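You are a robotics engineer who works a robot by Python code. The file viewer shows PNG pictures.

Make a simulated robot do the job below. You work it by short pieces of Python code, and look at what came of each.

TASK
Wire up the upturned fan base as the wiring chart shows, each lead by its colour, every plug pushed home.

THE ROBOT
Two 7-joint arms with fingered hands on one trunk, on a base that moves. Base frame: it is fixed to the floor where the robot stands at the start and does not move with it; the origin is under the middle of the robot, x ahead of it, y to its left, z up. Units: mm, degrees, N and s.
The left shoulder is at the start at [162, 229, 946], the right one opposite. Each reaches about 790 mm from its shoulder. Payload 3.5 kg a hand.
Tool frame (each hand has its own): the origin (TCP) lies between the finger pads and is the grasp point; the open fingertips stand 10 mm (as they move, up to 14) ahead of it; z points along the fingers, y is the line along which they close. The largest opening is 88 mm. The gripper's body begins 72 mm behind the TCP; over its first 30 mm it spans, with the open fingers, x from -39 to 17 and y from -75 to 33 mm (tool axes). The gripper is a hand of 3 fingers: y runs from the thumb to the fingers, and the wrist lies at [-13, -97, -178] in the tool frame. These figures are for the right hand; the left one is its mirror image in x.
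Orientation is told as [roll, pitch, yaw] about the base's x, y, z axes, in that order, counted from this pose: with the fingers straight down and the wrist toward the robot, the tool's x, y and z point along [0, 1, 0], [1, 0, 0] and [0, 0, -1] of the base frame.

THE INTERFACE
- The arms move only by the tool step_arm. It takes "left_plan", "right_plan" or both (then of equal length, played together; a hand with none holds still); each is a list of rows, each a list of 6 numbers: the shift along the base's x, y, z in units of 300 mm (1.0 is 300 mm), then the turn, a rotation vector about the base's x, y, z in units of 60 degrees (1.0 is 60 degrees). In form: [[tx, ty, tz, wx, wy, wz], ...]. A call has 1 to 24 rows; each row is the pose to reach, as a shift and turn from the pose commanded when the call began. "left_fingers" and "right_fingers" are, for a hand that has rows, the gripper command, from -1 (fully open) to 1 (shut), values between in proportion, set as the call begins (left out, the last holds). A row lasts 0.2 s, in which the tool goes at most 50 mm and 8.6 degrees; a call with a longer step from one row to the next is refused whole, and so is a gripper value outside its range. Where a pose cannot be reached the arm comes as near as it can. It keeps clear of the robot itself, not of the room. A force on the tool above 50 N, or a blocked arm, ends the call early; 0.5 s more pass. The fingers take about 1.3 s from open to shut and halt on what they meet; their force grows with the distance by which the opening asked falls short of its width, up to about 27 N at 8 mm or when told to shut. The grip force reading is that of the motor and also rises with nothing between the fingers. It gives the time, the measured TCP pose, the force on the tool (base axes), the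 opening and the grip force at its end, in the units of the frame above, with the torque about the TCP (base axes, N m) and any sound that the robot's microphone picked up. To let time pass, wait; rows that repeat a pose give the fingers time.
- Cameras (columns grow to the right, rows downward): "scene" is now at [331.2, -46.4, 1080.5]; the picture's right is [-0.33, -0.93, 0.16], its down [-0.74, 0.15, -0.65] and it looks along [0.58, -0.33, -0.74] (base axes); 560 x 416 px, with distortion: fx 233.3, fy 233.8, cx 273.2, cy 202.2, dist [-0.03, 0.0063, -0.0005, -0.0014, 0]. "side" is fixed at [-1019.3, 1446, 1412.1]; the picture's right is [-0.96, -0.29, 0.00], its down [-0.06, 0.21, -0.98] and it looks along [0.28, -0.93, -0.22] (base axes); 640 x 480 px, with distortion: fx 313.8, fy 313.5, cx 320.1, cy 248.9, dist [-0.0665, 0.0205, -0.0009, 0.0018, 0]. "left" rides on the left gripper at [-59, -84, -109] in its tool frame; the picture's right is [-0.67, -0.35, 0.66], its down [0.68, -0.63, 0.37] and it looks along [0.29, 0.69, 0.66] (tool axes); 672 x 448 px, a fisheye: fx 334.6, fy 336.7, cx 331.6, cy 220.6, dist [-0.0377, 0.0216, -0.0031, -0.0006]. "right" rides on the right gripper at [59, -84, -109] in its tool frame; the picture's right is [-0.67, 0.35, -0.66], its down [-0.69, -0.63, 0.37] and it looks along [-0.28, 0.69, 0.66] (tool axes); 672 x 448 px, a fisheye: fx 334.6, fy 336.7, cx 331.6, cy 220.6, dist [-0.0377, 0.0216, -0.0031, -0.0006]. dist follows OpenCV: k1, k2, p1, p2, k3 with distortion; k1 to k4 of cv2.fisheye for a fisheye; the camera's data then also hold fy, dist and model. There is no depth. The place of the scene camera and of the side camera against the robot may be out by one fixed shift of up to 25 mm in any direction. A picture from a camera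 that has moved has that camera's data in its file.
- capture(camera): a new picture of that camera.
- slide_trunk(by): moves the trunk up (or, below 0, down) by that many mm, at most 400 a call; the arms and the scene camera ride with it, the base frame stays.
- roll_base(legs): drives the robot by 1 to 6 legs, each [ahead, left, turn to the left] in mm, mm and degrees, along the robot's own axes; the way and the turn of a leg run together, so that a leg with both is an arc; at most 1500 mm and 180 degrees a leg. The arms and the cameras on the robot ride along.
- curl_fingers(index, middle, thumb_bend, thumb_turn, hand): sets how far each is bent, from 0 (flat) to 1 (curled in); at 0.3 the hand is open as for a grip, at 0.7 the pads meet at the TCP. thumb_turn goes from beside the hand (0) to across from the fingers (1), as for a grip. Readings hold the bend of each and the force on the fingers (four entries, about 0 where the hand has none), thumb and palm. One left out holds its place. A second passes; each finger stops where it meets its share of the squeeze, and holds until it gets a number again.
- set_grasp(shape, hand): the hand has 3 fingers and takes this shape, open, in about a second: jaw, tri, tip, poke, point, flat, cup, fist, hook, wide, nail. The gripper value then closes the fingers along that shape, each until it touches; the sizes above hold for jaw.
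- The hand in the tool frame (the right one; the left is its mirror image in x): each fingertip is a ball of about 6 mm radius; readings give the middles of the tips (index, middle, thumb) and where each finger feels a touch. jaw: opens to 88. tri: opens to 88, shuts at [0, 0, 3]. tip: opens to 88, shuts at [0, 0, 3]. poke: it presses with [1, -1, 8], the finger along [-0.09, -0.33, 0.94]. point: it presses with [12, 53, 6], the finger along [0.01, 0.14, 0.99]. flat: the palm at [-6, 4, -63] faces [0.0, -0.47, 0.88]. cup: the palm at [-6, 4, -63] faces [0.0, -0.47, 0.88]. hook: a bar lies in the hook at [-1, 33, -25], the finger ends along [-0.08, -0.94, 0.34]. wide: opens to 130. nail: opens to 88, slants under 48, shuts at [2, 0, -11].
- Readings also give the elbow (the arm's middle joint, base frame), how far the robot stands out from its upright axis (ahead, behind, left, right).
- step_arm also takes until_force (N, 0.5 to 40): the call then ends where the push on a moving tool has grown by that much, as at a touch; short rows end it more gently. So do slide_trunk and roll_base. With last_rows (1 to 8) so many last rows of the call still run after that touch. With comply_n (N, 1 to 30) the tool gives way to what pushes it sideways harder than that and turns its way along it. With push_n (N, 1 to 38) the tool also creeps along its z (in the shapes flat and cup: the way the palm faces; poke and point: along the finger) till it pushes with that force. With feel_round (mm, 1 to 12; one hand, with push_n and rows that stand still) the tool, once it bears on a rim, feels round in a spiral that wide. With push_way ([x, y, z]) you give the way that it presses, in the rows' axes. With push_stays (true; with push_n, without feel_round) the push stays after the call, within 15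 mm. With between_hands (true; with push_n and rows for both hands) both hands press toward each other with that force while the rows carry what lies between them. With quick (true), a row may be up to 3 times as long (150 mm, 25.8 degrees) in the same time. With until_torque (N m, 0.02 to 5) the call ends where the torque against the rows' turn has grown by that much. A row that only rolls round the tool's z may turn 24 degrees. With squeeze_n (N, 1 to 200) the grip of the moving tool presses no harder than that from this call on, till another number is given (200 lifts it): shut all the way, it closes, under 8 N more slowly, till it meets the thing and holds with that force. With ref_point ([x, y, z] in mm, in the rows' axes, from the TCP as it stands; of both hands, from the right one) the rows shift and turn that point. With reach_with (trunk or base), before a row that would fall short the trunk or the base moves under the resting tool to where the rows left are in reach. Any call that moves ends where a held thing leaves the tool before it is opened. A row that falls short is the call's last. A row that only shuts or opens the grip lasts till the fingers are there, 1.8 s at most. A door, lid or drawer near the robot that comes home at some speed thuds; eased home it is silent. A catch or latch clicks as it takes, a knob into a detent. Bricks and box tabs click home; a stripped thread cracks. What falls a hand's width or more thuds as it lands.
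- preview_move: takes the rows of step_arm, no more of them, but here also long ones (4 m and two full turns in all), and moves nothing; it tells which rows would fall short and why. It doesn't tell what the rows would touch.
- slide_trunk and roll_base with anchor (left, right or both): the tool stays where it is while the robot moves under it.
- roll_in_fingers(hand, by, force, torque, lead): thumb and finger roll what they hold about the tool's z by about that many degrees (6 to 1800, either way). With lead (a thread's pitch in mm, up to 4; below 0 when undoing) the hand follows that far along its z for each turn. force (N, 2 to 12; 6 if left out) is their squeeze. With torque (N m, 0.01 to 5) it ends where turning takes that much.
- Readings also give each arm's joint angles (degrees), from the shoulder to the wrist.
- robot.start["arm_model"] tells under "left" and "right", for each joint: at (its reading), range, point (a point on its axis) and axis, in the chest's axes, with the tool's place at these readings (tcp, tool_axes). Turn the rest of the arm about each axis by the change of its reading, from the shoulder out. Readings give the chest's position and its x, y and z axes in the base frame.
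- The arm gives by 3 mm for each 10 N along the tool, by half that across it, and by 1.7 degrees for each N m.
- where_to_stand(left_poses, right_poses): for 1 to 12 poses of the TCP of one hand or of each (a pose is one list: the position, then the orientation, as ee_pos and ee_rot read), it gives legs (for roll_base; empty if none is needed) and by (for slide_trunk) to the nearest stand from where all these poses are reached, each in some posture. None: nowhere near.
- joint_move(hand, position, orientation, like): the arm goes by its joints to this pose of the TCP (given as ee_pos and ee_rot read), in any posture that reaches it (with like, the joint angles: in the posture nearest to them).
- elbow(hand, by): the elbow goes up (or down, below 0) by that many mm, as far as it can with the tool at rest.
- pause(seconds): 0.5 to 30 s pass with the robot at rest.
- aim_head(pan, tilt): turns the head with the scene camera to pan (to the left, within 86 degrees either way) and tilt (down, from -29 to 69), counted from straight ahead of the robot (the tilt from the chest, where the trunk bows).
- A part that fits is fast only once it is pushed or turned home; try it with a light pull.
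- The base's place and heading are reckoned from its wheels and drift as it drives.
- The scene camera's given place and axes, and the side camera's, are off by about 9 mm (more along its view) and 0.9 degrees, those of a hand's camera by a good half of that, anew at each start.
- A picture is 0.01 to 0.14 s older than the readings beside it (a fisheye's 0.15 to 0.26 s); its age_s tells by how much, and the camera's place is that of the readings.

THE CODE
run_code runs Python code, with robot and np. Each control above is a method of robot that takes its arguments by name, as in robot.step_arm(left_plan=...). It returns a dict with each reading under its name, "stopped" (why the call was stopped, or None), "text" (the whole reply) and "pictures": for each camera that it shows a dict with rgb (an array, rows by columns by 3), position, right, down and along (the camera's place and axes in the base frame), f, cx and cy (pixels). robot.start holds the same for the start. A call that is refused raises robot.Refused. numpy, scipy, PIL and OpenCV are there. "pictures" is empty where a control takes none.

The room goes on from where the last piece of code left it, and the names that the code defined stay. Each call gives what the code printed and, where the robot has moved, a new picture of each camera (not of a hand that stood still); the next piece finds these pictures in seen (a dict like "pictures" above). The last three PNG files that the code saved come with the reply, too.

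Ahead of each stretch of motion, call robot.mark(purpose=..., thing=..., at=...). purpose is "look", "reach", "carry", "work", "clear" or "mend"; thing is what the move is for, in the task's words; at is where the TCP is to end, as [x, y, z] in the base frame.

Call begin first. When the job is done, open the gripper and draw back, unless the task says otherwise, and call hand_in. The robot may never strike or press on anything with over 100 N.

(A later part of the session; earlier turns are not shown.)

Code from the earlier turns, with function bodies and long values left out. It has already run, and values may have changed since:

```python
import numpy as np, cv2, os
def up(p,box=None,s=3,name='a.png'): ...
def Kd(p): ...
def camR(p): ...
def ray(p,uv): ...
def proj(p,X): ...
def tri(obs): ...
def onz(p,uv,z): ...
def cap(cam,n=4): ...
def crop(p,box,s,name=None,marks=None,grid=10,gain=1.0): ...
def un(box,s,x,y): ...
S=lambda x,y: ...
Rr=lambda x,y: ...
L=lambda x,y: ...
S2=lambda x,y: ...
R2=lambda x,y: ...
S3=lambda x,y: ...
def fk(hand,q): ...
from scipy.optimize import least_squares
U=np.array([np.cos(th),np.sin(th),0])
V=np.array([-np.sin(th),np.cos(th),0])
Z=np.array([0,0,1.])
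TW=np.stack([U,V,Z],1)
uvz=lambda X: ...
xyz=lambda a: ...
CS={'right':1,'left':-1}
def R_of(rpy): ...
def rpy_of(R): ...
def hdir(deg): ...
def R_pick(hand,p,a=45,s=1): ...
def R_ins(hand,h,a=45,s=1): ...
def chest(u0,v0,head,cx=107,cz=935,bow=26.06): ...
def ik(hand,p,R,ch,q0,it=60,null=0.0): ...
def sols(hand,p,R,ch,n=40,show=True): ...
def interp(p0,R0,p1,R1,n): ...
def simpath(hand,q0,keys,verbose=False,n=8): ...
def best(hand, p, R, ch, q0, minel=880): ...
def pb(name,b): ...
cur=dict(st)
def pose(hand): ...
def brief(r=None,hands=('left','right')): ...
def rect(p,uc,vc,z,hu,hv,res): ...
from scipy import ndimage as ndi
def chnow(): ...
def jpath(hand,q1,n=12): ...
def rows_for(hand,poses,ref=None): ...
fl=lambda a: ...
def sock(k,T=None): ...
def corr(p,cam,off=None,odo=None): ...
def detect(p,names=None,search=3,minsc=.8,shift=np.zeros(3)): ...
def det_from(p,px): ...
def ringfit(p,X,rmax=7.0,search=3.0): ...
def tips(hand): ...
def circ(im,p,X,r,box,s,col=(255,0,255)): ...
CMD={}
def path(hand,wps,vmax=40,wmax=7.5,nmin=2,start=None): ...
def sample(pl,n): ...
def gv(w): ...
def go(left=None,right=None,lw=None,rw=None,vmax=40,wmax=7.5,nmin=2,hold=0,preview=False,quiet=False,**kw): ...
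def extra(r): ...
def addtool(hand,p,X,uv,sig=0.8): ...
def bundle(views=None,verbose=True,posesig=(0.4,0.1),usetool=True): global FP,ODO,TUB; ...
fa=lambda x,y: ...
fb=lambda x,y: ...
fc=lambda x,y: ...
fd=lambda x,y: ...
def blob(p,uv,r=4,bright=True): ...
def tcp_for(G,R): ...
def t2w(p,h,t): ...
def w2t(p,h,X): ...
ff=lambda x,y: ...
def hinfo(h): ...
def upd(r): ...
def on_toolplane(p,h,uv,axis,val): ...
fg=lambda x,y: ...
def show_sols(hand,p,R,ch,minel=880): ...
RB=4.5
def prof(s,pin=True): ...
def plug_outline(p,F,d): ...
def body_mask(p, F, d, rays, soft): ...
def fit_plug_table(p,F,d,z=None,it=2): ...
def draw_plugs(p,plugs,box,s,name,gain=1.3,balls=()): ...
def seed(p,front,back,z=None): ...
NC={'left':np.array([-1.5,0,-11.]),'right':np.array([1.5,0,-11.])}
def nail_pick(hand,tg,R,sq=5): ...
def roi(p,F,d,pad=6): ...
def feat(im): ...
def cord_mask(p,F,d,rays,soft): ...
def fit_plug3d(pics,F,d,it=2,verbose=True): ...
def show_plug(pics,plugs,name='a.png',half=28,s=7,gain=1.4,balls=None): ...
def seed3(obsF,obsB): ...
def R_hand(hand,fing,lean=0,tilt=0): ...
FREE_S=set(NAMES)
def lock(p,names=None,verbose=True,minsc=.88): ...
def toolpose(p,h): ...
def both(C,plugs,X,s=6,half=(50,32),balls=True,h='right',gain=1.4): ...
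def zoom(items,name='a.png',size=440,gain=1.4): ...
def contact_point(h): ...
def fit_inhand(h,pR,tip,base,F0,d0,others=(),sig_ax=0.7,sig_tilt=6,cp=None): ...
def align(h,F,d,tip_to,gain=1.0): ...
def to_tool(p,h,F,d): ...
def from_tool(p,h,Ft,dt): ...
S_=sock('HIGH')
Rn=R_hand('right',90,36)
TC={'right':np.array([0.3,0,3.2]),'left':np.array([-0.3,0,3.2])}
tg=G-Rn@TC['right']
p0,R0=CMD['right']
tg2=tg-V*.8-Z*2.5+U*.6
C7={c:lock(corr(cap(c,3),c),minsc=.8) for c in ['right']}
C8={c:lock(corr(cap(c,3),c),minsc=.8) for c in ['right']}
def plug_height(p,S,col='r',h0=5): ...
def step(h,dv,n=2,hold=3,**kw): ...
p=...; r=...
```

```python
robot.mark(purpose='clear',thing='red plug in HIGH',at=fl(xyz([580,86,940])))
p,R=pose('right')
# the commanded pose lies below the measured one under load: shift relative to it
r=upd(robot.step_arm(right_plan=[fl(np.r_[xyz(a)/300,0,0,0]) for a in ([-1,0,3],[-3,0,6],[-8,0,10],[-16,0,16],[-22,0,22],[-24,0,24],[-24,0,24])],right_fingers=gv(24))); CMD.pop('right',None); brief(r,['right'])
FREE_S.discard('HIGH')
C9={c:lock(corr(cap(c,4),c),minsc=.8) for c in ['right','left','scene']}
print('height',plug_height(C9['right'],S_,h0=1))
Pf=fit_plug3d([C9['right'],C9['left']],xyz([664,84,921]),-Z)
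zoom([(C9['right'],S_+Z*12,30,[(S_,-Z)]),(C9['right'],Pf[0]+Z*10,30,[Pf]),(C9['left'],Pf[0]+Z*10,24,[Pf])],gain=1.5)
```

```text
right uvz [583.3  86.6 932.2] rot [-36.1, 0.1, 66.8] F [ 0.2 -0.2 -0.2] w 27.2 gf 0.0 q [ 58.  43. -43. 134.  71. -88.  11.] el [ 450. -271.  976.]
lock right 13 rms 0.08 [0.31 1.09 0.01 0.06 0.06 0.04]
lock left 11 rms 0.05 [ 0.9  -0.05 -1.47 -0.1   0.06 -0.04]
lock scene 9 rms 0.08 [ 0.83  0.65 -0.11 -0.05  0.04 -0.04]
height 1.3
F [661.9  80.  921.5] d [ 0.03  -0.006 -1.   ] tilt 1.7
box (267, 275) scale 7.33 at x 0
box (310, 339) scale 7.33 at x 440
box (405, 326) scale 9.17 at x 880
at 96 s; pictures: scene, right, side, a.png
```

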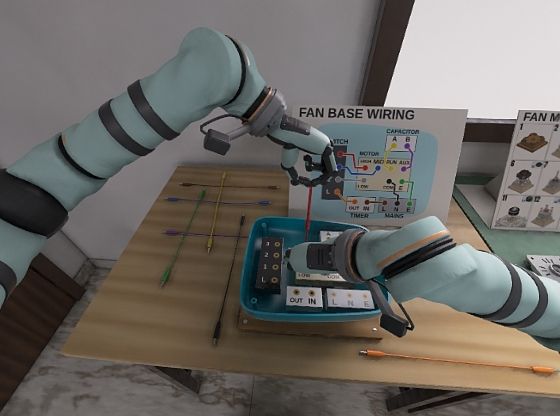

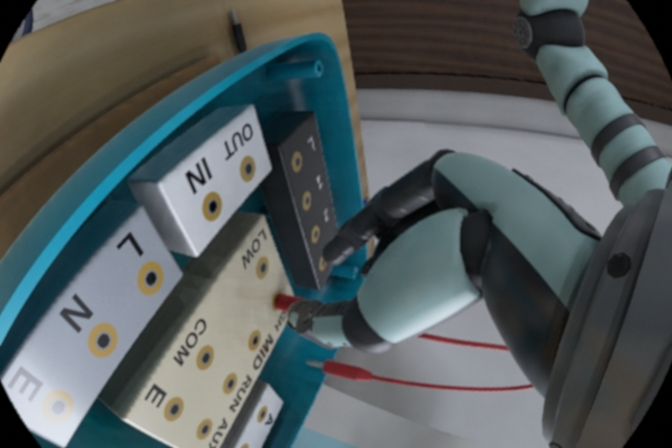

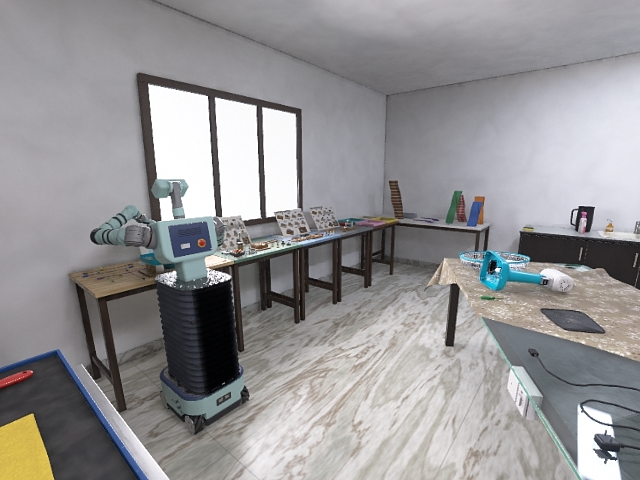

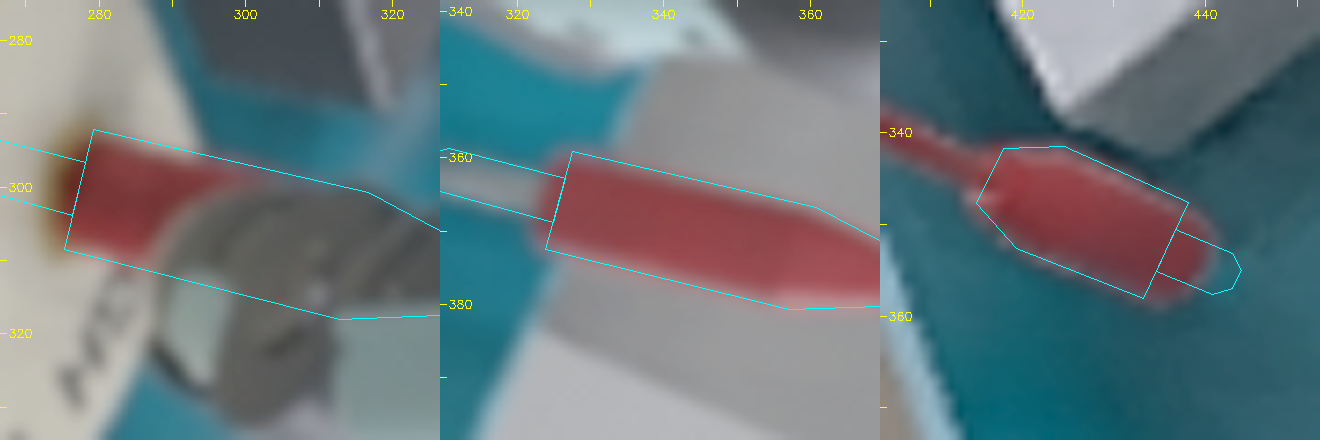

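```python
def handmodel(h,shape,w=9):
    e=(w-9)/2
    caps=[((-3,15,-62),(-8,-45,-105),24,'palm'),((-13,-58,-126),(-13,-100,-182),48,'wrist'),((63,-94,-119),(63,-94,-119),24,'cam'),((63,-94,-119),(20,-75,-135),9,'brk')]
    if shape=='tip':
        caps+=[((-4,-35,-75),(-3,-26-e*.6,-38),16,'th0'),((-3,-26-e*.6,-38),(0,-17-e,-14),8,'th1'),((0,-17-e,-14),(0,-8.5-e,3),6,'th2'),
               ((4,25,-58),(1,31+e*.9,-17),8,'ix0'),((1,31+e*.9,-17),(0,18+e,-3),7,'ix1'),((0,18+e,-3),(0,8.5+e,3),6,'ix2')]
    else:
        caps+=[((-4,-35,-75),(-3,-38-e*.6,-45),16,'th0'),((-3,-38-e*.6,-45),(1,-33-e,-18),8,'th1'),((1,-33-e,-18),(1,-9-e,-11),6,'th2'),
               ((4,25,-58),(2,39+e*.9,-23),8,'ix0'),((2,39+e*.9,-23),(2,25+e,-10),7,'ix1'),((2,25+e,-10),(2,9+e,-10),6,'ix2')]
    caps+=[((-11,25,-58),(-9,32,-20),8,'md0'),((-9,32,-20),(-8,3,-24),7,'md1'),((-8,3,-24),(-7,-3,-42),6,'md2')]
    m=np.array([CS[h],1,1]); P=[];Rr=[];N=[]
    for a,b,r_,n in caps:
        a=np.array(a,float)*m;b=np.array(b,float)*m; k=max(2,int(np.linalg.norm(b-a)/4))
        for t in np.linspace(0,1,k): P.append(a+(b-a)*t);Rr.append(r_);N.append(n)
    return np.array(P),np.array(Rr),N
def hh_dist(pr,pl,shapes=('tip','nail'),w=(24,0)):
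    A,ra,na=handmodel('right',shapes[0],w[0]); Bm,rb,nb=handmodel('left',shapes[1],w[1])
    A=pr[0]+A@pr[1].T; Bm=pl[0]+Bm@pl[1].T
    D=np.linalg.norm(A[:,None]-Bm[None],axis=2)-ra[:,None]-rb[None]; i,j=np.unravel_index(D.argmin(),D.shape); return round(D[i,j],1),na[i],nb[j]
def seg_dist(h,ps,a,b,r,shape='tip',w=24):
    A,ra,na=handmodel(h,shape,w); A=ps[0]+A@ps[1].T; t=np.clip((A-a)@(b-a)/((b-a)@(b-a)),0,1)
    D=np.linalg.norm(A-(a+np.outer(t,b-a)),axis=1)-ra-r; i=D.argmin(); return round(D[i],1),na[i]
def check(right=None,left=None,segs=(),shapes=('tip','nail'),w=(24,0),h='right',n=24):
    pr=sample(path('right',right),n) if right else [CMD.get('right') or pose('right')]*n
    pl=sample(path('left',left),n) if left else [CMD.get('left') or pose('left')]*n
    ds=[hh_dist(a,b,shapes,w)+(i,) for i,(a,b) in enumerate(zip(pr,pl))]; print('hands',min(ds),'end',ds[-1])
    k=0 if h=='right' else 1
    for nm,a,b,r_ in segs:
        ds=[seg_dist(h,x,a,b,r_,shapes[k],w[k])+(i,) for i,x in enumerate(pr if h=='right' else pl)]; print(' ',nm,min(ds),'end',ds[-1])
def about(h,pt_tool,R,shift=np.zeros(3)):
    p0,R0=CMD.get(h) or pose(h); c=p0+R0@pt_tool; return c+shift-R@pt_tool,R
Rf=R_hand('right',100,-23); G=Pf[0]+Z*17; tg=G-Rf@TC['right']
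wpR=[(xyz([575,20,950]),R_hand('right',90,25)),(xyz([640,-5,965]),R_hand('right',95,0)),(xyz([702,20,955]),Rf),(tg+U*36+Z*3,Rf)]
RL=R_hand('left',-90,0,18); wpL=[about('left',NC['left'],RL)]
segs=[('strand1',S_,S_+Z*100+U*5,3),('plug2',Pf[0]-Z*14,Pf[0]+Z*100,4.5)]
check(wpR,wpL,segs); check(wpR+[(tg,Rf)],wpL,segs)
go(right=wpR,left=wpL,preview=True);
```

```text
hands (np.float64(35.5), 'palm', 'ix1', 11) end (np.float64(61.2), 'cam', 'md0', 23)
  strand1 (np.float64(17.0), 'ix2', 0) end (np.float64(78.6), 'ix2', 23)
  plug2 (np.float64(22.2), 'ix0', 16) end (np.float64(26.6), 'ix2', 23)
hands (np.float64(35.4), 'palm', 'ix1', 10) end (np.float64(39.3), 'wrist', 'md0', 23)
  strand1 (np.float64(16.9), 'ix2', 0) end (np.float64(43.2), 'ix2', 23)
  plug2 (np.float64(3.4), 'palm', 23) end (np.float64(3.4), 'palm', 23)
every row is in reach
at 96 s; pictures: scene, side
```

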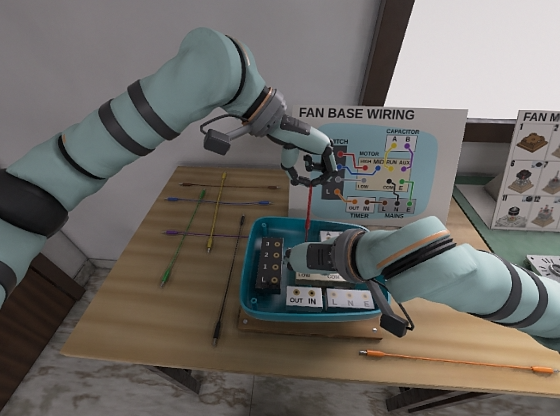

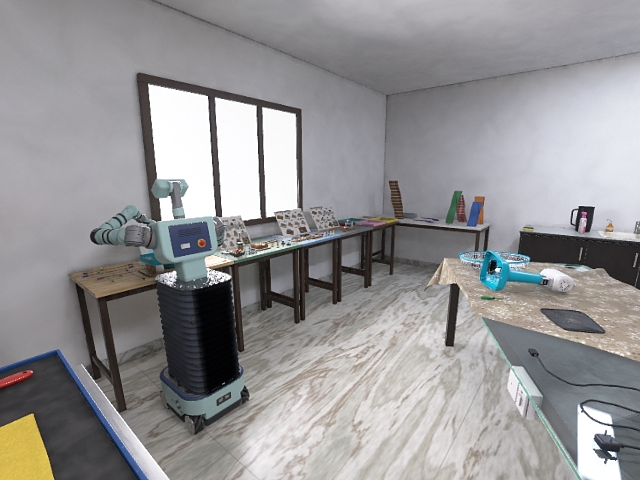

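```python
RL=CMD['left'][1]
robot.mark(purpose='reach',thing='red lead, second plug',at=fl(tg))
check(wpR+[(tg,Rf)],None,segs)
r=go(right=wpR+[(tg,Rf)],vmax=32,hold=2); hinfo('right')
C={c:lock(corr(cap(c,3),c),minsc=.8) for c in ['right','left']}
both(C,[Pf],G); print(w2t(C['right'],'right',G))
```

```text
hands (np.float64(34.2), 'palm', 'md0', 11) end (np.float64(37.7), 'wrist', 'md0', 23)
  strand1 (np.float64(16.9), 'ix2', 0) end (np.float64(43.2), 'ix2', 23)
  plug2 (np.float64(3.4), 'palm', 23) end (np.float64(3.4), 'palm', 23)
right uvz [664.8  80.2 941. ] rot [22.8, -0.1, 77.2] F [-0.3  0.4  0.5] w 27.0 gf 0.0 q [  83.   29.  -46.   60.  149. -118.   -5.] el [ 526. -165. 1056.]
{'grip_width': 27.0, 'grip_force': 0.0, 'finger forces': [0.0, 0.0, 0.1, 0.0, 0.0, 0.0], 'fingertips': [[0.5, 19.2, 3.1], [-6.7, -4.1, -39.8], [0.2, -18.6, 1.9]], 'touch': None}
lock right 16 rms 0.08 [-1.93 -0.76 -0.07  0.05  0.08 -0.07]
lock left 17 rms 0.05 [ 0.03 -0.33 -1.1  -0.03 -0.01 -0.02]
[ 0.25124362 -0.77344735  2.96864719]
at 99 s; pictures: scene, right, side, a.png
```

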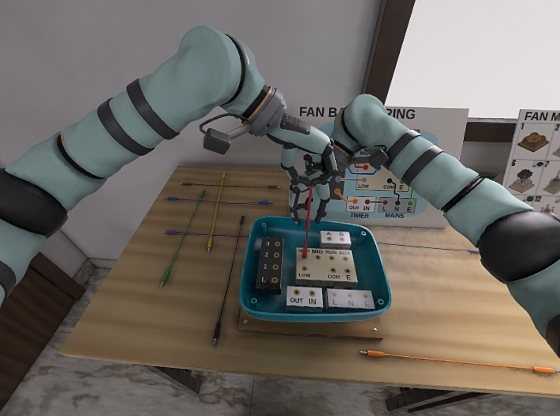

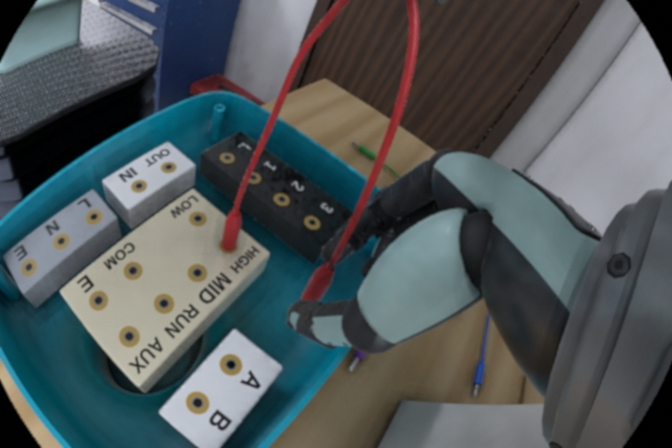

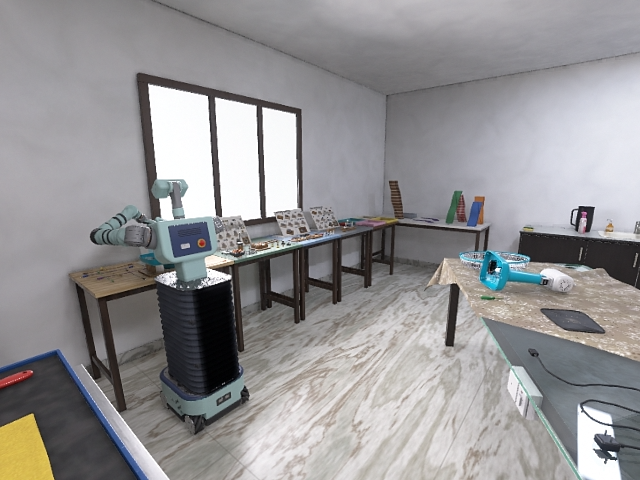

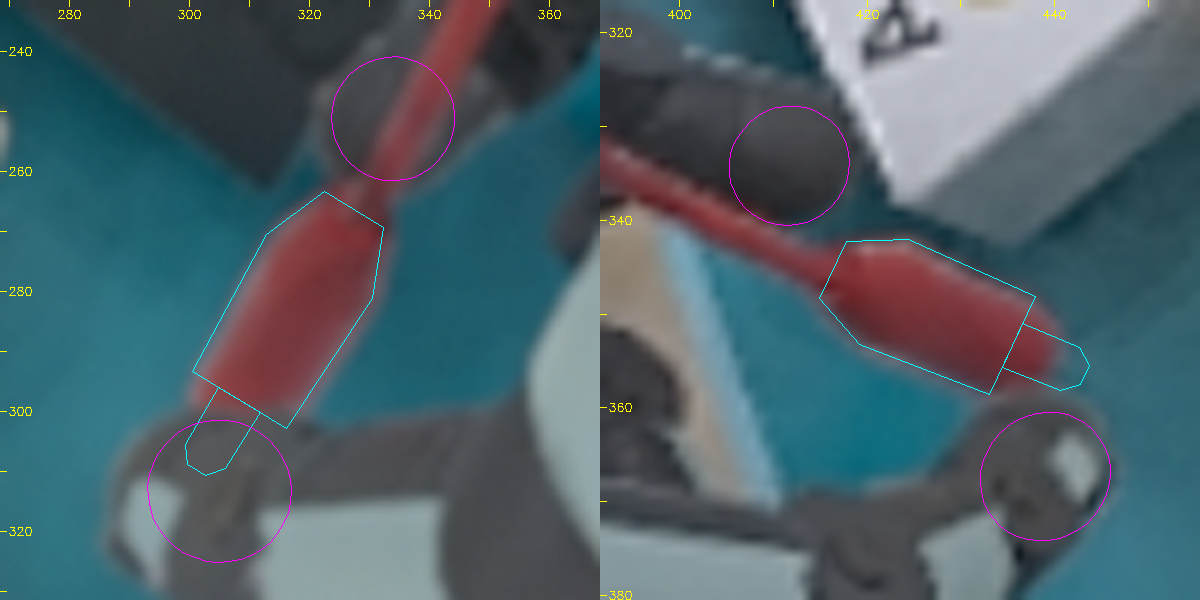

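```python
r=upd(robot.step_arm(right_plan=[[0]*6]*6,right_fingers=1,squeeze_n=14)); brief(r,['right']); hinfo('right')
C={c:lock(corr(cap(c,4),c),minsc=.8) for c in ['right','left','scene']}
zoom([(C['right'],G-Z*5,32,[Pf]),(C['left'],G-Z*5,22,[Pf]),(C['scene'],G-Z*8,16,[Pf])],gain=1.6)
```

```text
right uvz [664.7  80.1 941. ] rot [22.9, -0.1, 77.3] F [-0.3  0.1  0.4] w 5.9 gf 13.5 q [  83.   29.  -46.   60.  149. -118.   -5.] el [ 526. -165. 1056.]
{'grip_width': 5.9, 'grip_force': 13.5, 'finger forces': [12.0, 0.1, 0.0, 0.0, 12.1, 0.0], 'fingertips': [[0.7, 8.7, 3.7], [-6.8, -3.9, -47.3], [0.3, -7.1, 1.9]], 'touch': [[1.0, 4.6, 2.6], None, [-0.5, -3.2, 1.5]]}
lock right 16 rms 0.08 [-1.47 -0.7   0.19  0.09  0.04 -0.02]
lock left 17 rms 0.05 [ 0.08  0.21 -1.29 -0.06 -0.01 -0.02]
lock scene 17 rms 0.11 [ 0.5   0.71 -0.29 -0.03  0.09 -0.01]
box (283, 255) scale 6.88 at x 0
box (405, 327) scale 10.0 at x 440
box (291, 208) scale 13.75 at x 880
at 102 s; pictures: scene, right, side, a.png
```

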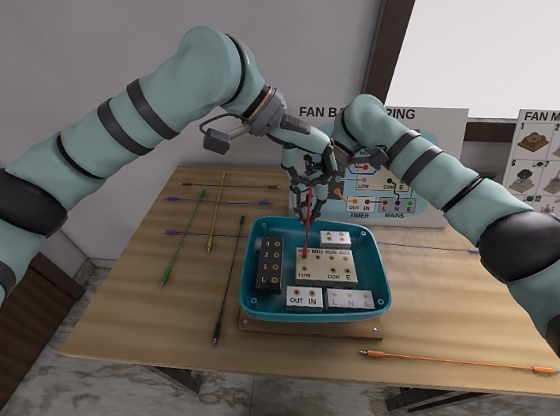

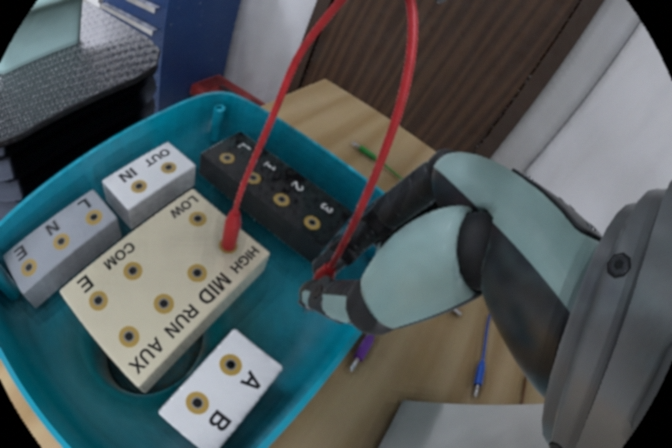

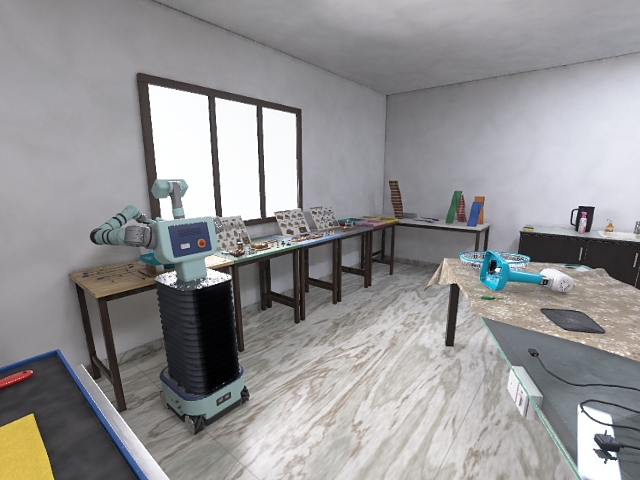

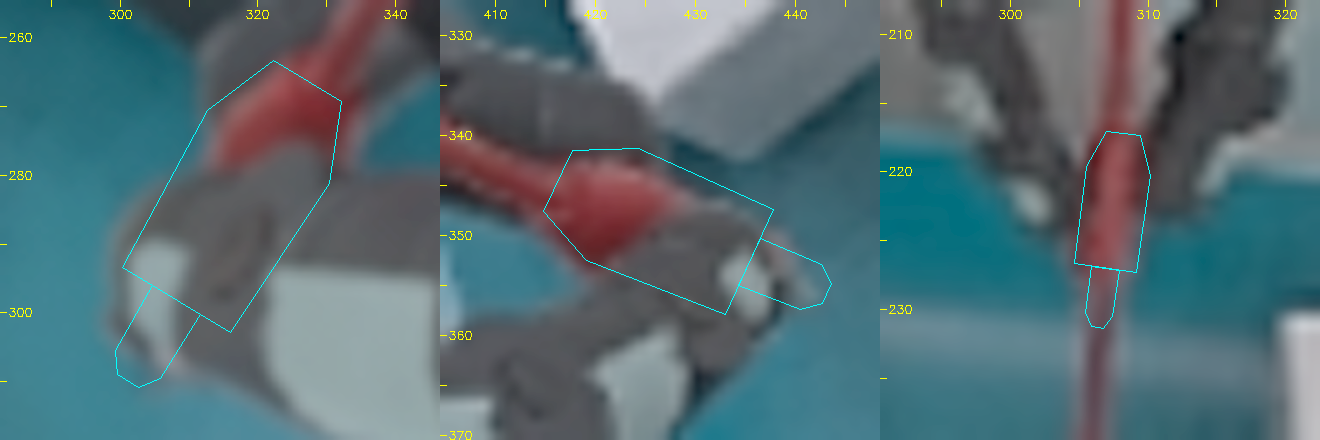

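```python
def refine_inhand(h,pR,F0,d0,obs,sig_ax=0.6,sig_tilt=2.5,cp=None):
    """obs: (pic, s along the plug (0 front, 30 back, -13.6 tip), uv, sigma px, across_only)"""
    cp=contact_point(h) if cp is None else cp; Cw=t2w(pR,h,cp)
    a=np.cross(d0,[1,.3,.1]); a/=np.linalg.norm(a); b=np.cross(d0,a)
    def mk(x):
        d=d0+a*x[3]+b*x[4]; return F0+x[:3],d/np.linalg.norm(d)
    def res(x):
        F,d=mk(x); out=[np.cross(Cw-F,d)/.8,[((F-d*16)-(F0-d0*16))@d0/sig_ax],x[3:]/np.radians(sig_tilt)]
        for p,s,uv,sg,*ac in obs:
            e=proj(p,F-d*s)-uv
            if ac and ac[0]:
                t=proj(p,F-d*(s+2))-proj(p,F-d*s); t/=np.linalg.norm(t); e=np.array([e@[-t[1],t[0]]])
            out.append(e/sg)
        return np.concatenate(out)
    o=least_squares(res,np.zeros(5)); F,d=mk(o.x); cov=np.linalg.inv(o.jac.T@o.jac)
    Jt=np.c_[np.eye(3),a*14,b*14]; sd=np.sqrt(np.diag(TW.T@Jt@cov@Jt.T@TW))
    print('chi2 %.1f'%(o.fun@o.fun),'tip',uvz(F+14*d).round(2),'sd',sd.round(2),'d',uvz(d).round(3),'tilt %.1f'%np.degrees(np.arccos(-d[2])),'grip at %.1f'%((F-Cw)@d))
    return F,d
Fh,dh=refine_inhand('right',C['right'],*Pf,[(C['right'],30,(328.5,267),.8),(C['left'],30,(416.8,346),.7),(C['scene'],8,(307,223.5),.4,True)])
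INH=to_tool(C['right'],'right',Fh,dh)
S_=sock('SW3'); pt,Rt=align('right',Fh,dh,S_+Z*5,.8)
wpR=[(pt+Z*4+U*8,Rt),(pt,Rt)]; wpL=[(CMD['left'][0]+xyz([-26,38,-16]),RL)]
check(wpR,wpL,[('strand1',sock('HIGH'),sock('HIGH')+Z*60,3)],w=(9,0))
robot.mark(purpose='carry',thing='red plug to switch 3',at=fl(pt))
r=go(right=wpR,left=wpL,vmax=18,hold=2); hinfo('right')
C={c:lock(corr(cap(c,4),c),minsc=.8) for c in ['right','left','scene']}
Fp,dp=from_tool(C['right'],'right',*INH); print(uvz(Fp+14*dp-S_))
zoom([(C['right'],Fp,32,[(Fp,dp)]),(C['left'],Fp,22,[(Fp,dp)]),(C['scene'],Fp,14,[(Fp,dp)])],gain=1.6)
```

```text
chi2 2.2 tip [662.45  81.1  907.03] sd [1.59 1.23 0.4 ] d [ 0.021  0.005 -1.   ] tilt 1.2 grip at 17.7
hands (np.float64(23.5), 'cam', 'md0', 20) end (np.float64(24.3), 'cam', 'md0', 23)
  strand1 (np.float64(39.7), 'th2', 10) end (np.float64(40.1), 'th1', 23)
left uvz [ 610.2  123.3 1035.2] rot [0.2, -9.9, -113.5] F [-0.3  0.9  0.6] w 0.0 gf 4.6 q [ 81.  48. -43. 104. 126. -81.   2.] el [ 497.  485. 1085.]
right uvz [634.  138.7 939.5] rot [23.9, 0.0, 77.1] F [0.7 0.3 0.7] w 5.9 gf 13.8 q [  83.   24.  -48.   64.  144. -112.   -0.] el [ 530. -141. 1050.]
{'grip_width': 5.9, 'grip_force': 13.8, 'finger forces': [12.0, 0.0, 0.1, 0.1, 11.9, 0.0], 'fingertips': [[0.7, 8.7, 3.7], [-7.3, -1.4, -48.1], [0.3, -7.1, 1.9]], 'touch': [[-0.1, 4.4, 3.4], None, [-0.1, -2.7, 2.6]]}
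lock right 12 rms 0.06 [-1.31 -0.72 -0.65  0.04 -0.07  0.05]
lock left 16 rms 0.03 [-0.08  0.76 -0.67 -0.    0.06  0.11]
lock scene 17 rms 0.10 [ 0.46  0.66 -0.46 -0.03  0.11 -0.02]
[-0.4860096   0.39963457  6.4732597 ]
box (277, 265) scale 6.88 at x 0
box (417, 346) scale 10.0 at x 440
box (262, 223) scale 15.71 at x 880
at 103 s; pictures: scene, right, left, side, a.png
```

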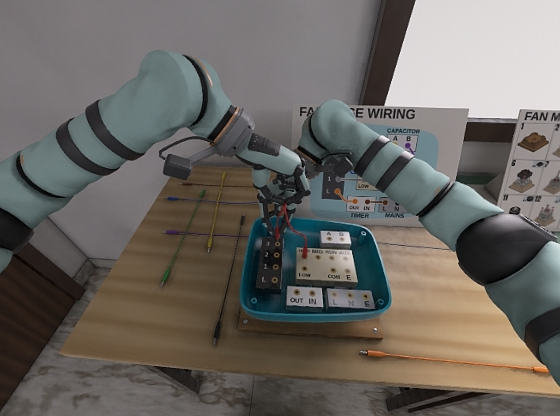

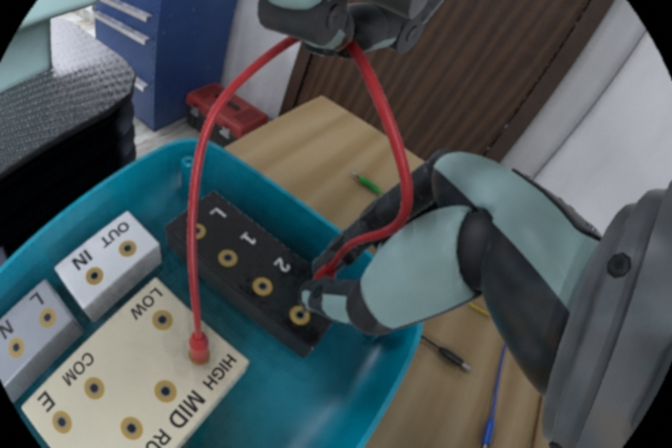

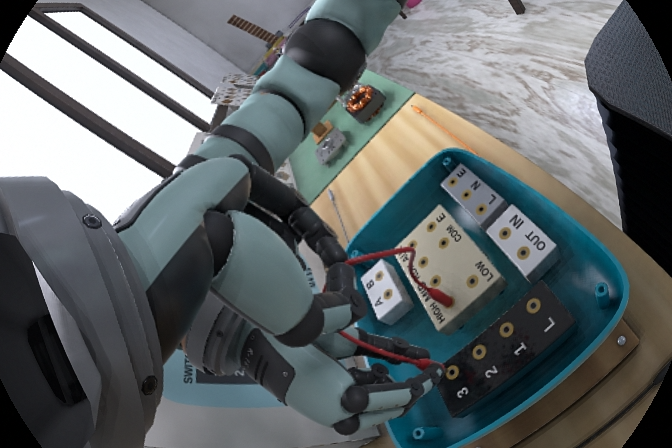

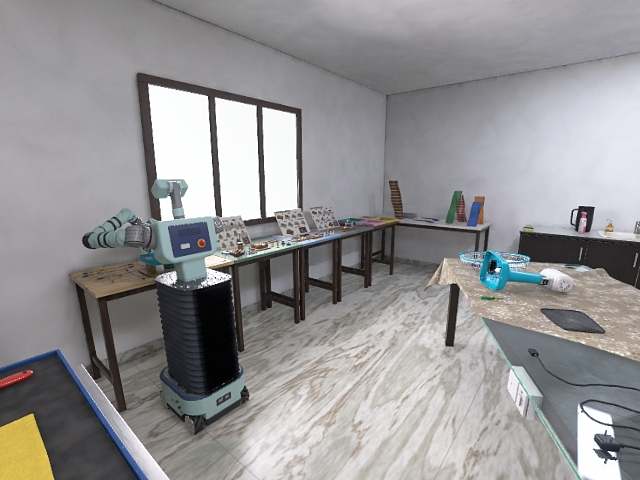

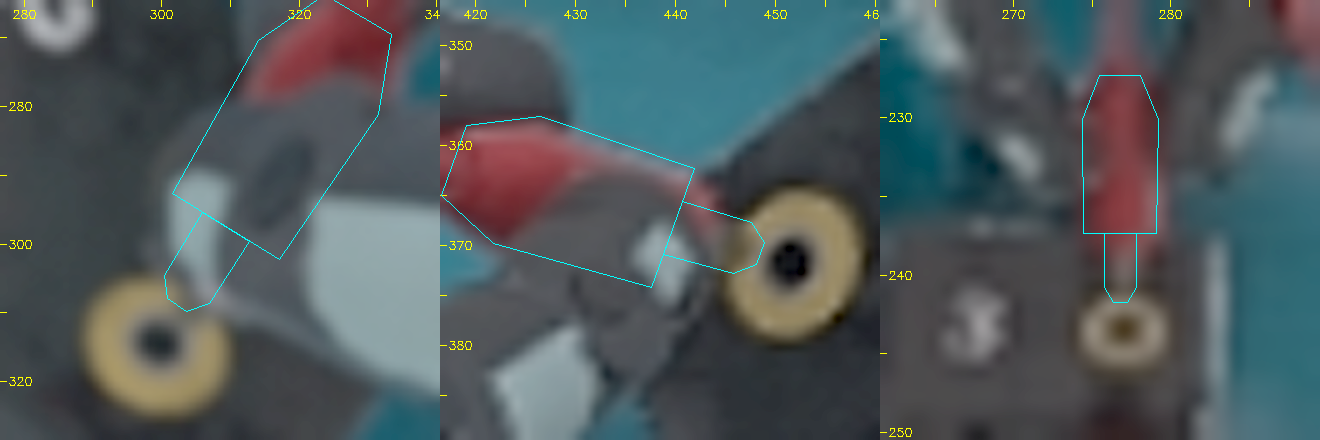

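```python
def depth_now(h,INH,S):
    p=lock(corr(cap(h,2),h),verbose=False); F,d=from_tool(p,h,*INH); return p,round((S-(F+14*d))[2],1)
e=S_-(Fp+14*dp); p0,R0=CMD['right']; pt=p0+e
robot.mark(purpose='work',thing='red plug into switch 3',at=fl(pt-Z*14))
r=go(right=[(pt+Z*2,R0),(pt-Z*7,R0)],vmax=3.5,until_force=5,hold=1); hinfo('right')
p,dep=depth_now('right',INH,S_); print('depth',dep,cur['right_ft_torque'])
```

```text
right uvz [633.9 139.2 927.8] rot [24.0, -0.1, 77.0] F [-0.3  0.4  3.4] w 5.9 gf 13.5 q [  82.   23.  -48.   63.  143. -111.   -2.] el [ 522. -140. 1043.]
{'grip_width': 5.9, 'grip_force': 13.5, 'finger forces': [12.9, 0.0, 0.0, 0.1, 12.5, 0.0], 'fingertips': [[0.7, 8.7, 3.7], [-7.3, -1.4, -48.1], [0.3, -7.1, 1.9]], 'touch': [[0.0, 5.0, 3.4], None, [0.1, -2.7, 1.9]]}
depth 7.6 [0.04, -0.02, 0.0]
at 105 s; pictures: scene, right, side
```

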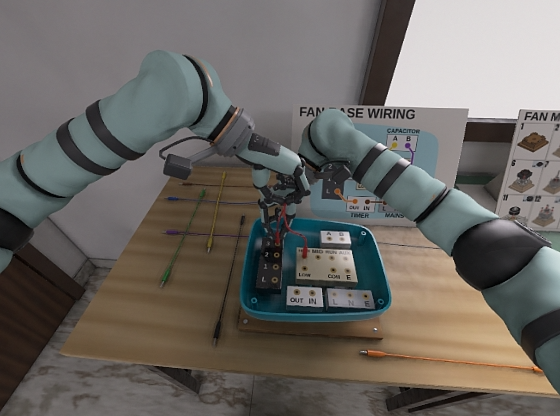

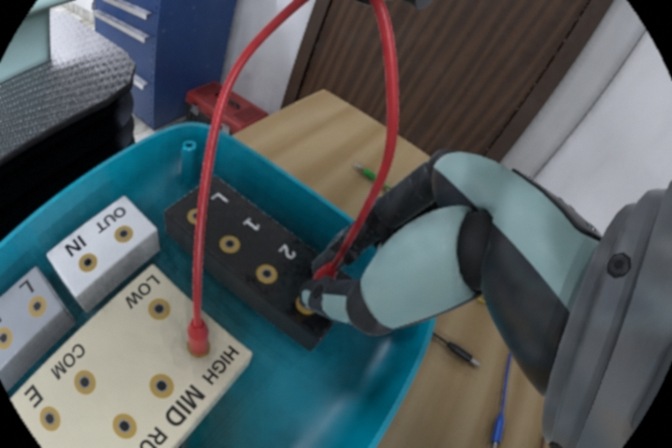

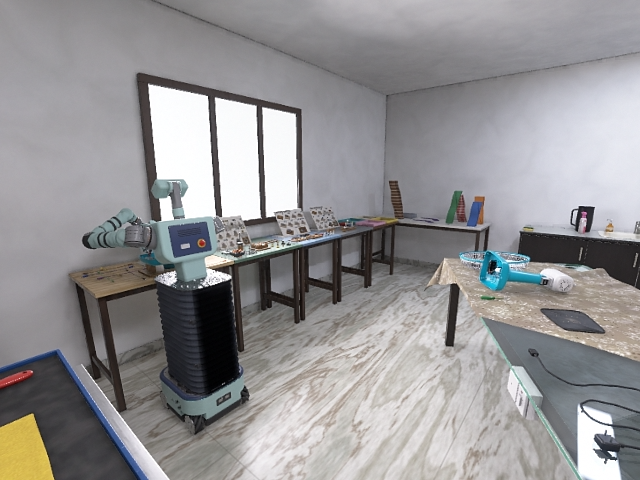

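```python
def press(h,INH,S,nmax=6,stepmm=3.0,sq=200,fstop=14.5):
    R=pose(h)[1]; zt=R[:,2]; comp=(zt-Z*(zt@Z))*abs(zt@Z)*0.15   # mm per N, toward where the fingers point
    fz=cur[h+'_force'][2]; f=np.zeros(3); last=None
    for i in range(nmax):
        dv=-Z*stepmm+comp*3.5+np.clip(np.r_[f[:2],0]*.15,-.5,.5)
        r=step(h,dv,n=2,hold=2,squeeze_n=sq)
        f=np.array(r.get(h+'_mean force',cur[h+'_force'])); p,dep=depth_now(h,INH,S)
        t=t2w(p,h,cur[h+'_fingertips'])[[0,2]]; print('   depth',dep,'pinch',uvz(t.mean(0)-S).round(1))
        if (f[2]>fstop) or np.linalg.norm(f[:2])>6 or dep>18: break
    return p
p=press('right',INH,S_)
C={c:lock(corr(cap(c,4),c),minsc=.8) for c in ['left','scene']}
zoom([(C['left'],S_+Z*8,22,[(S_,-Z)]),(C['scene'],S_+Z*8,14,[(S_,-Z)])],gain=1.6)
```

```text
[633.1 138.4 925.7] F [-0.8  0.1  6. ] gf 27.6 25.0 24.6 [[0.3, 4.7, 2.2], None, [0.4, -3.0, 1.5]] []
   depth 9.5 pinch [-0.5  1.5 21.4]
[634.2 138.6 924.8] F [-1.5 -0.5  7.9] gf 26.5 25.4 25.0 [[-0.1, 4.9, 2.9], None, [0.2, -2.8, 2.3]] []
   depth 10.6 pinch [-0.3  1.5 20.3]
[633.3 138.3 920.9] F [-1.  -0.3  7.9] gf 26.9 25.2 25.1 [[-0.1, 4.8, 3.1], None, [-0.4, -2.4, 2.6]] []
   depth 14.1 pinch [-0.9  1.4 16.9]
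[632.9 138.6 918.9] F [-1.6 -2.3 10.7] gf 26.9 25.3 27.2 [[0.6, 5.0, 3.1], None, [-0.1, -3.1, 2.1]] []
   depth 15.7 pinch [-1.   1.1 15.7]
[630.8 139.7 913. ] F [-8.   1.   6.4] gf 27.0 0.1 0.6 [None, None, [2.1, -4.5, -16.6]] []
   depth 21.4 pinch [-6.8  2.2 15.4]
lock left 16 rms 0.05 [ 0.88  0.42 -1.3  -0.12  0.08 -0.02]
lock scene 16 rms 0.12 [ 0.4   0.77 -0.43 -0.02  0.11 -0.01]
box (422, 349) scale 10.0 at x 0
box (263, 226) scale 15.71 at x 440
at 110 s; pictures: scene, right, side, a.png
```

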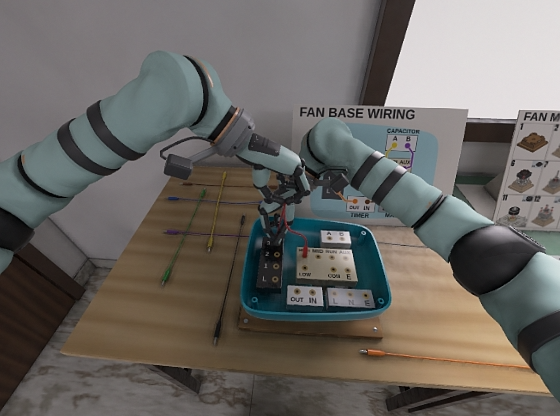

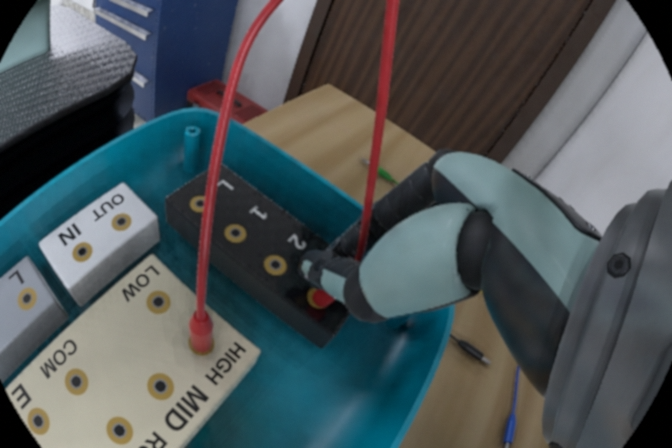

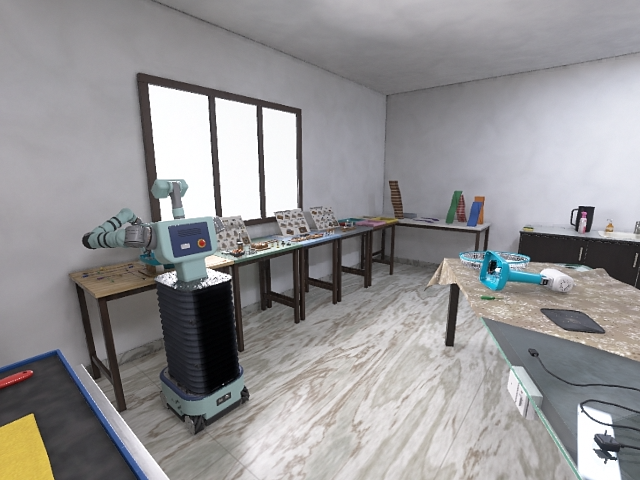

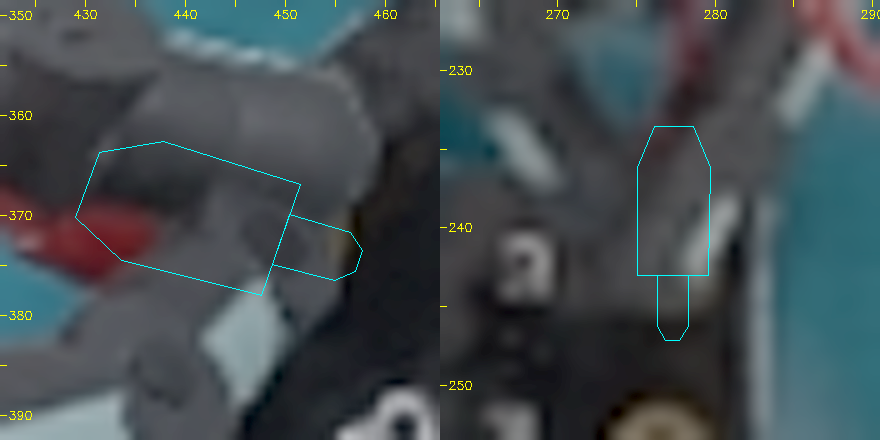

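```python
robot.mark(purpose='clear',thing='red plug in switch 3',at=fl(xyz([645,139,925])))
r=upd(robot.step_arm(right_plan=[fl(np.r_[xyz(a)/300,0,0,0]) for a in ([1,0,1.5],[3,0,4],[6,0,7],[9,0,10],[11,0,12],[11,0,12],[11,0,12])],right_fingers=gv(28))); CMD.pop('right',None); brief(r,['right'])
FREE_S.discard('SW3')
C={c:lock(corr(cap(c,4),c),minsc=.8) for c in ['right','left','scene']}
zoom([(C['right'],S_+Z*12,32,[(S_,-Z)]),(C['left'],S_+Z*12,22,[(S_,-Z)]),(C['scene'],S_+Z*12,14,[(S_,-Z)])],gain=1.6)
```

```text
right uvz [644.5 138.3 923.2] rot [24.0, 0.0, 77.0] F [-0.1 -0.2  0.2] w 29.4 gf 0.0 q [  82.   22.  -48.   60.  143. -112.   -4.] el [ 525. -133. 1046.]
lock right 10 rms 0.06 [ 0.44 -2.11 -1.52  0.06 -0.02  0.04]
lock left 16 rms 0.05 [ 0.47 -0.12 -1.43 -0.1  -0.02  0.  ]
lock scene 16 rms 0.11 [ 0.39  0.69 -0.49 -0.03  0.11 -0.01]
box (266, 243) scale 6.88 at x 0
box (422, 347) scale 10.0 at x 440
box (263, 225) scale 15.71 at x 880
at 112 s; pictures: scene, right, side, a.png
```

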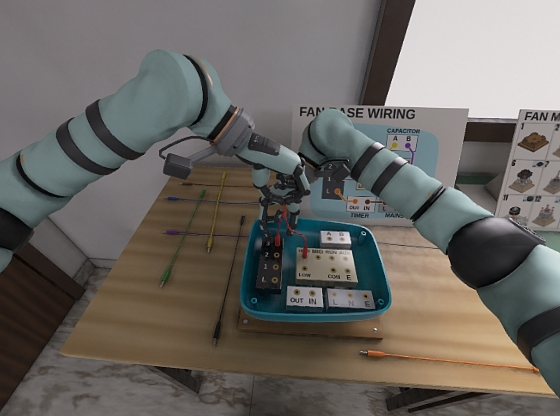

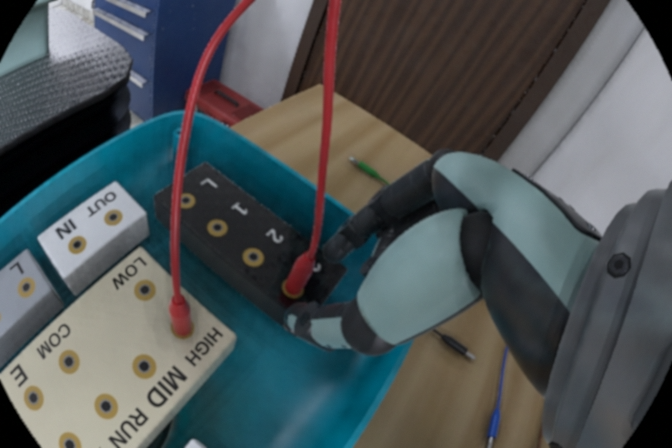

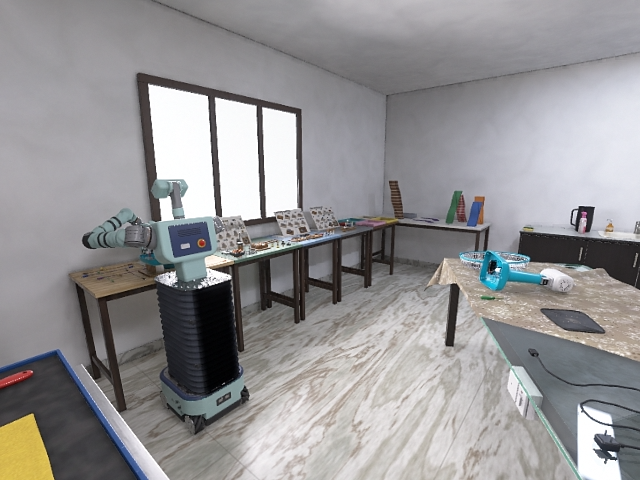

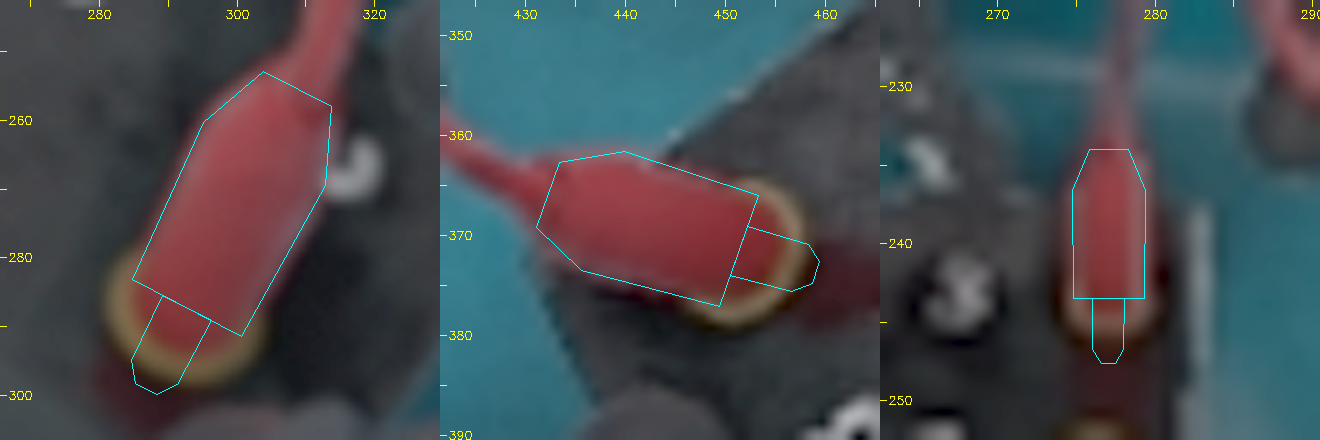

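```python
def seat_height(p,S,h0=1.0):
    rays,im=roi(p,S+Z*h0,-Z); ft=feat(im); soft=np.linalg.norm(S-p['position'])/p['f']*(.7 if p.get('cam')=='right' else .4)
    m=body_mask(p,S+Z*h0,-Z,rays,soft); fg=np.median(ft[m>.8],0)
    dist=np.linalg.norm(ft-fg,axis=1); sc=np.median(dist[m<.1]); t=np.clip(1.4-1.8*dist/sc,0,1)
    hs=np.arange(-2,8,.1); c=[((np.maximum(body_mask(p,S+Z*h,-Z,rays,soft),.9*cord_mask(p,S+Z*h,-Z,rays,soft))-t)**2).sum() for h in hs]
    return round(hs[int(np.argmin(c))],1)
for k in ('HIGH','SW3'): print(k,[seat_height(C[c],sock(k)) for c in ('right','left')])
zoom([(C['right'],sock('HIGH')+Z*12,26,[(sock('HIGH'),-Z)]),(C['left'],sock('HIGH')+Z*12,18,[(sock('HIGH'),-Z)])],gain=1.3)
print(cur['left_fingertips'],uvz(pose('left')[0]))
```

```text
HIGH [np.float64(-0.8), np.float64(0.7)]
SW3 [np.float64(1.3), np.float64(0.6)]
box (154, 290) scale 8.46 at x 0
box (423, 279) scale 12.22 at x 440
[[-4.1, 3.3, -10.7], [7.0, -1.8, -48.0], [-2.1, -7.4, -11.0]] [ 610.71755361  123.43917415 1034.        ]
at 112 s; pictures: a.png
```

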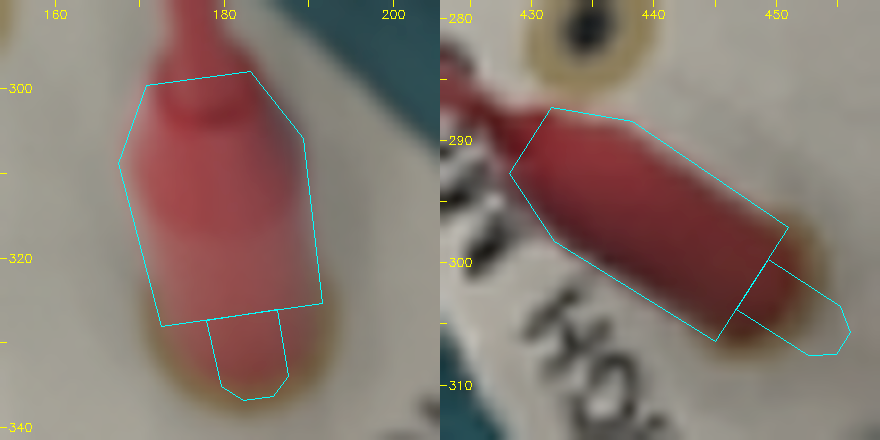

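```python
RS=R_hand('right',130,36)
wpR=[(xyz([685,130,945]),pose('right')[1]),(xyz([700,40,975]),R_hand('right',105,-15)),(xyz([600,-70,1045]),RS)]
check(wpR,None,[('s1',sock('HIGH'),sock('HIGH')+Z*120,3),('s2',S_,S_+Z*120,3)])
robot.mark(purpose='clear',thing='red lead',at=fl(wpR[-1][0]))
r=go(right=wpR)
RL2=R_hand('left',-90,0,10)
robot.mark(purpose='clear',thing='red lead',at=fl(xyz([700,240,1030])))
r=go(left=[(xyz([660,150,1005]),RL2),(xyz([690,165,975]),RL2)],vmax=25)
r=go(left=[(xyz([695,175,1000]),RL2),(xyz([715,250,1040]),RL2)],lw=24,vmax=22,hold=2)
```

```text
hands (np.float64(31.2), 'cam', 'md0', 0) end (np.float64(127.8), 'md0', 'ix0', 23)
  s1 (np.float64(48.6), 'th2', 0) end (np.float64(131.8), 'ix1', 23)
  s2 (np.float64(10.9), 'ix2', 0) end (np.float64(188.3), 'ix1', 23)
right uvz [ 598.6  -70.1 1045.5] rot [-36.0, 0.1, 107.1] F [ 0.  -0.9  0. ] w 29.4 gf 0.1 q [  52.   54.   -3.  112.  149. -115.  -44.] el [ 418. -336. 1006.]
OFF TARGET left [ 2.8 -0.8 -2.7] []
STOPPED: short
left uvz [692.8 164.2 972.3] rot [0.1, -9.9, -113.5] F [-0.2 -0.6  0.1] w 0.0 gf 4.9 q [ 75.  44. -42.  84. 129. -86. -18.] el [ 495.  475. 1053.]
left uvz [ 712.5  251.6 1041.7] rot [0.2, -10.0, -113.0] F [-0.9 -0.5  1.2] w 24.4 gf 0.1 q [  80.   52.  -38.   76.  144. -100.  -19.] el [ 485.  508. 1095.]
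at 120 s; pictures: scene, right, left, side
```

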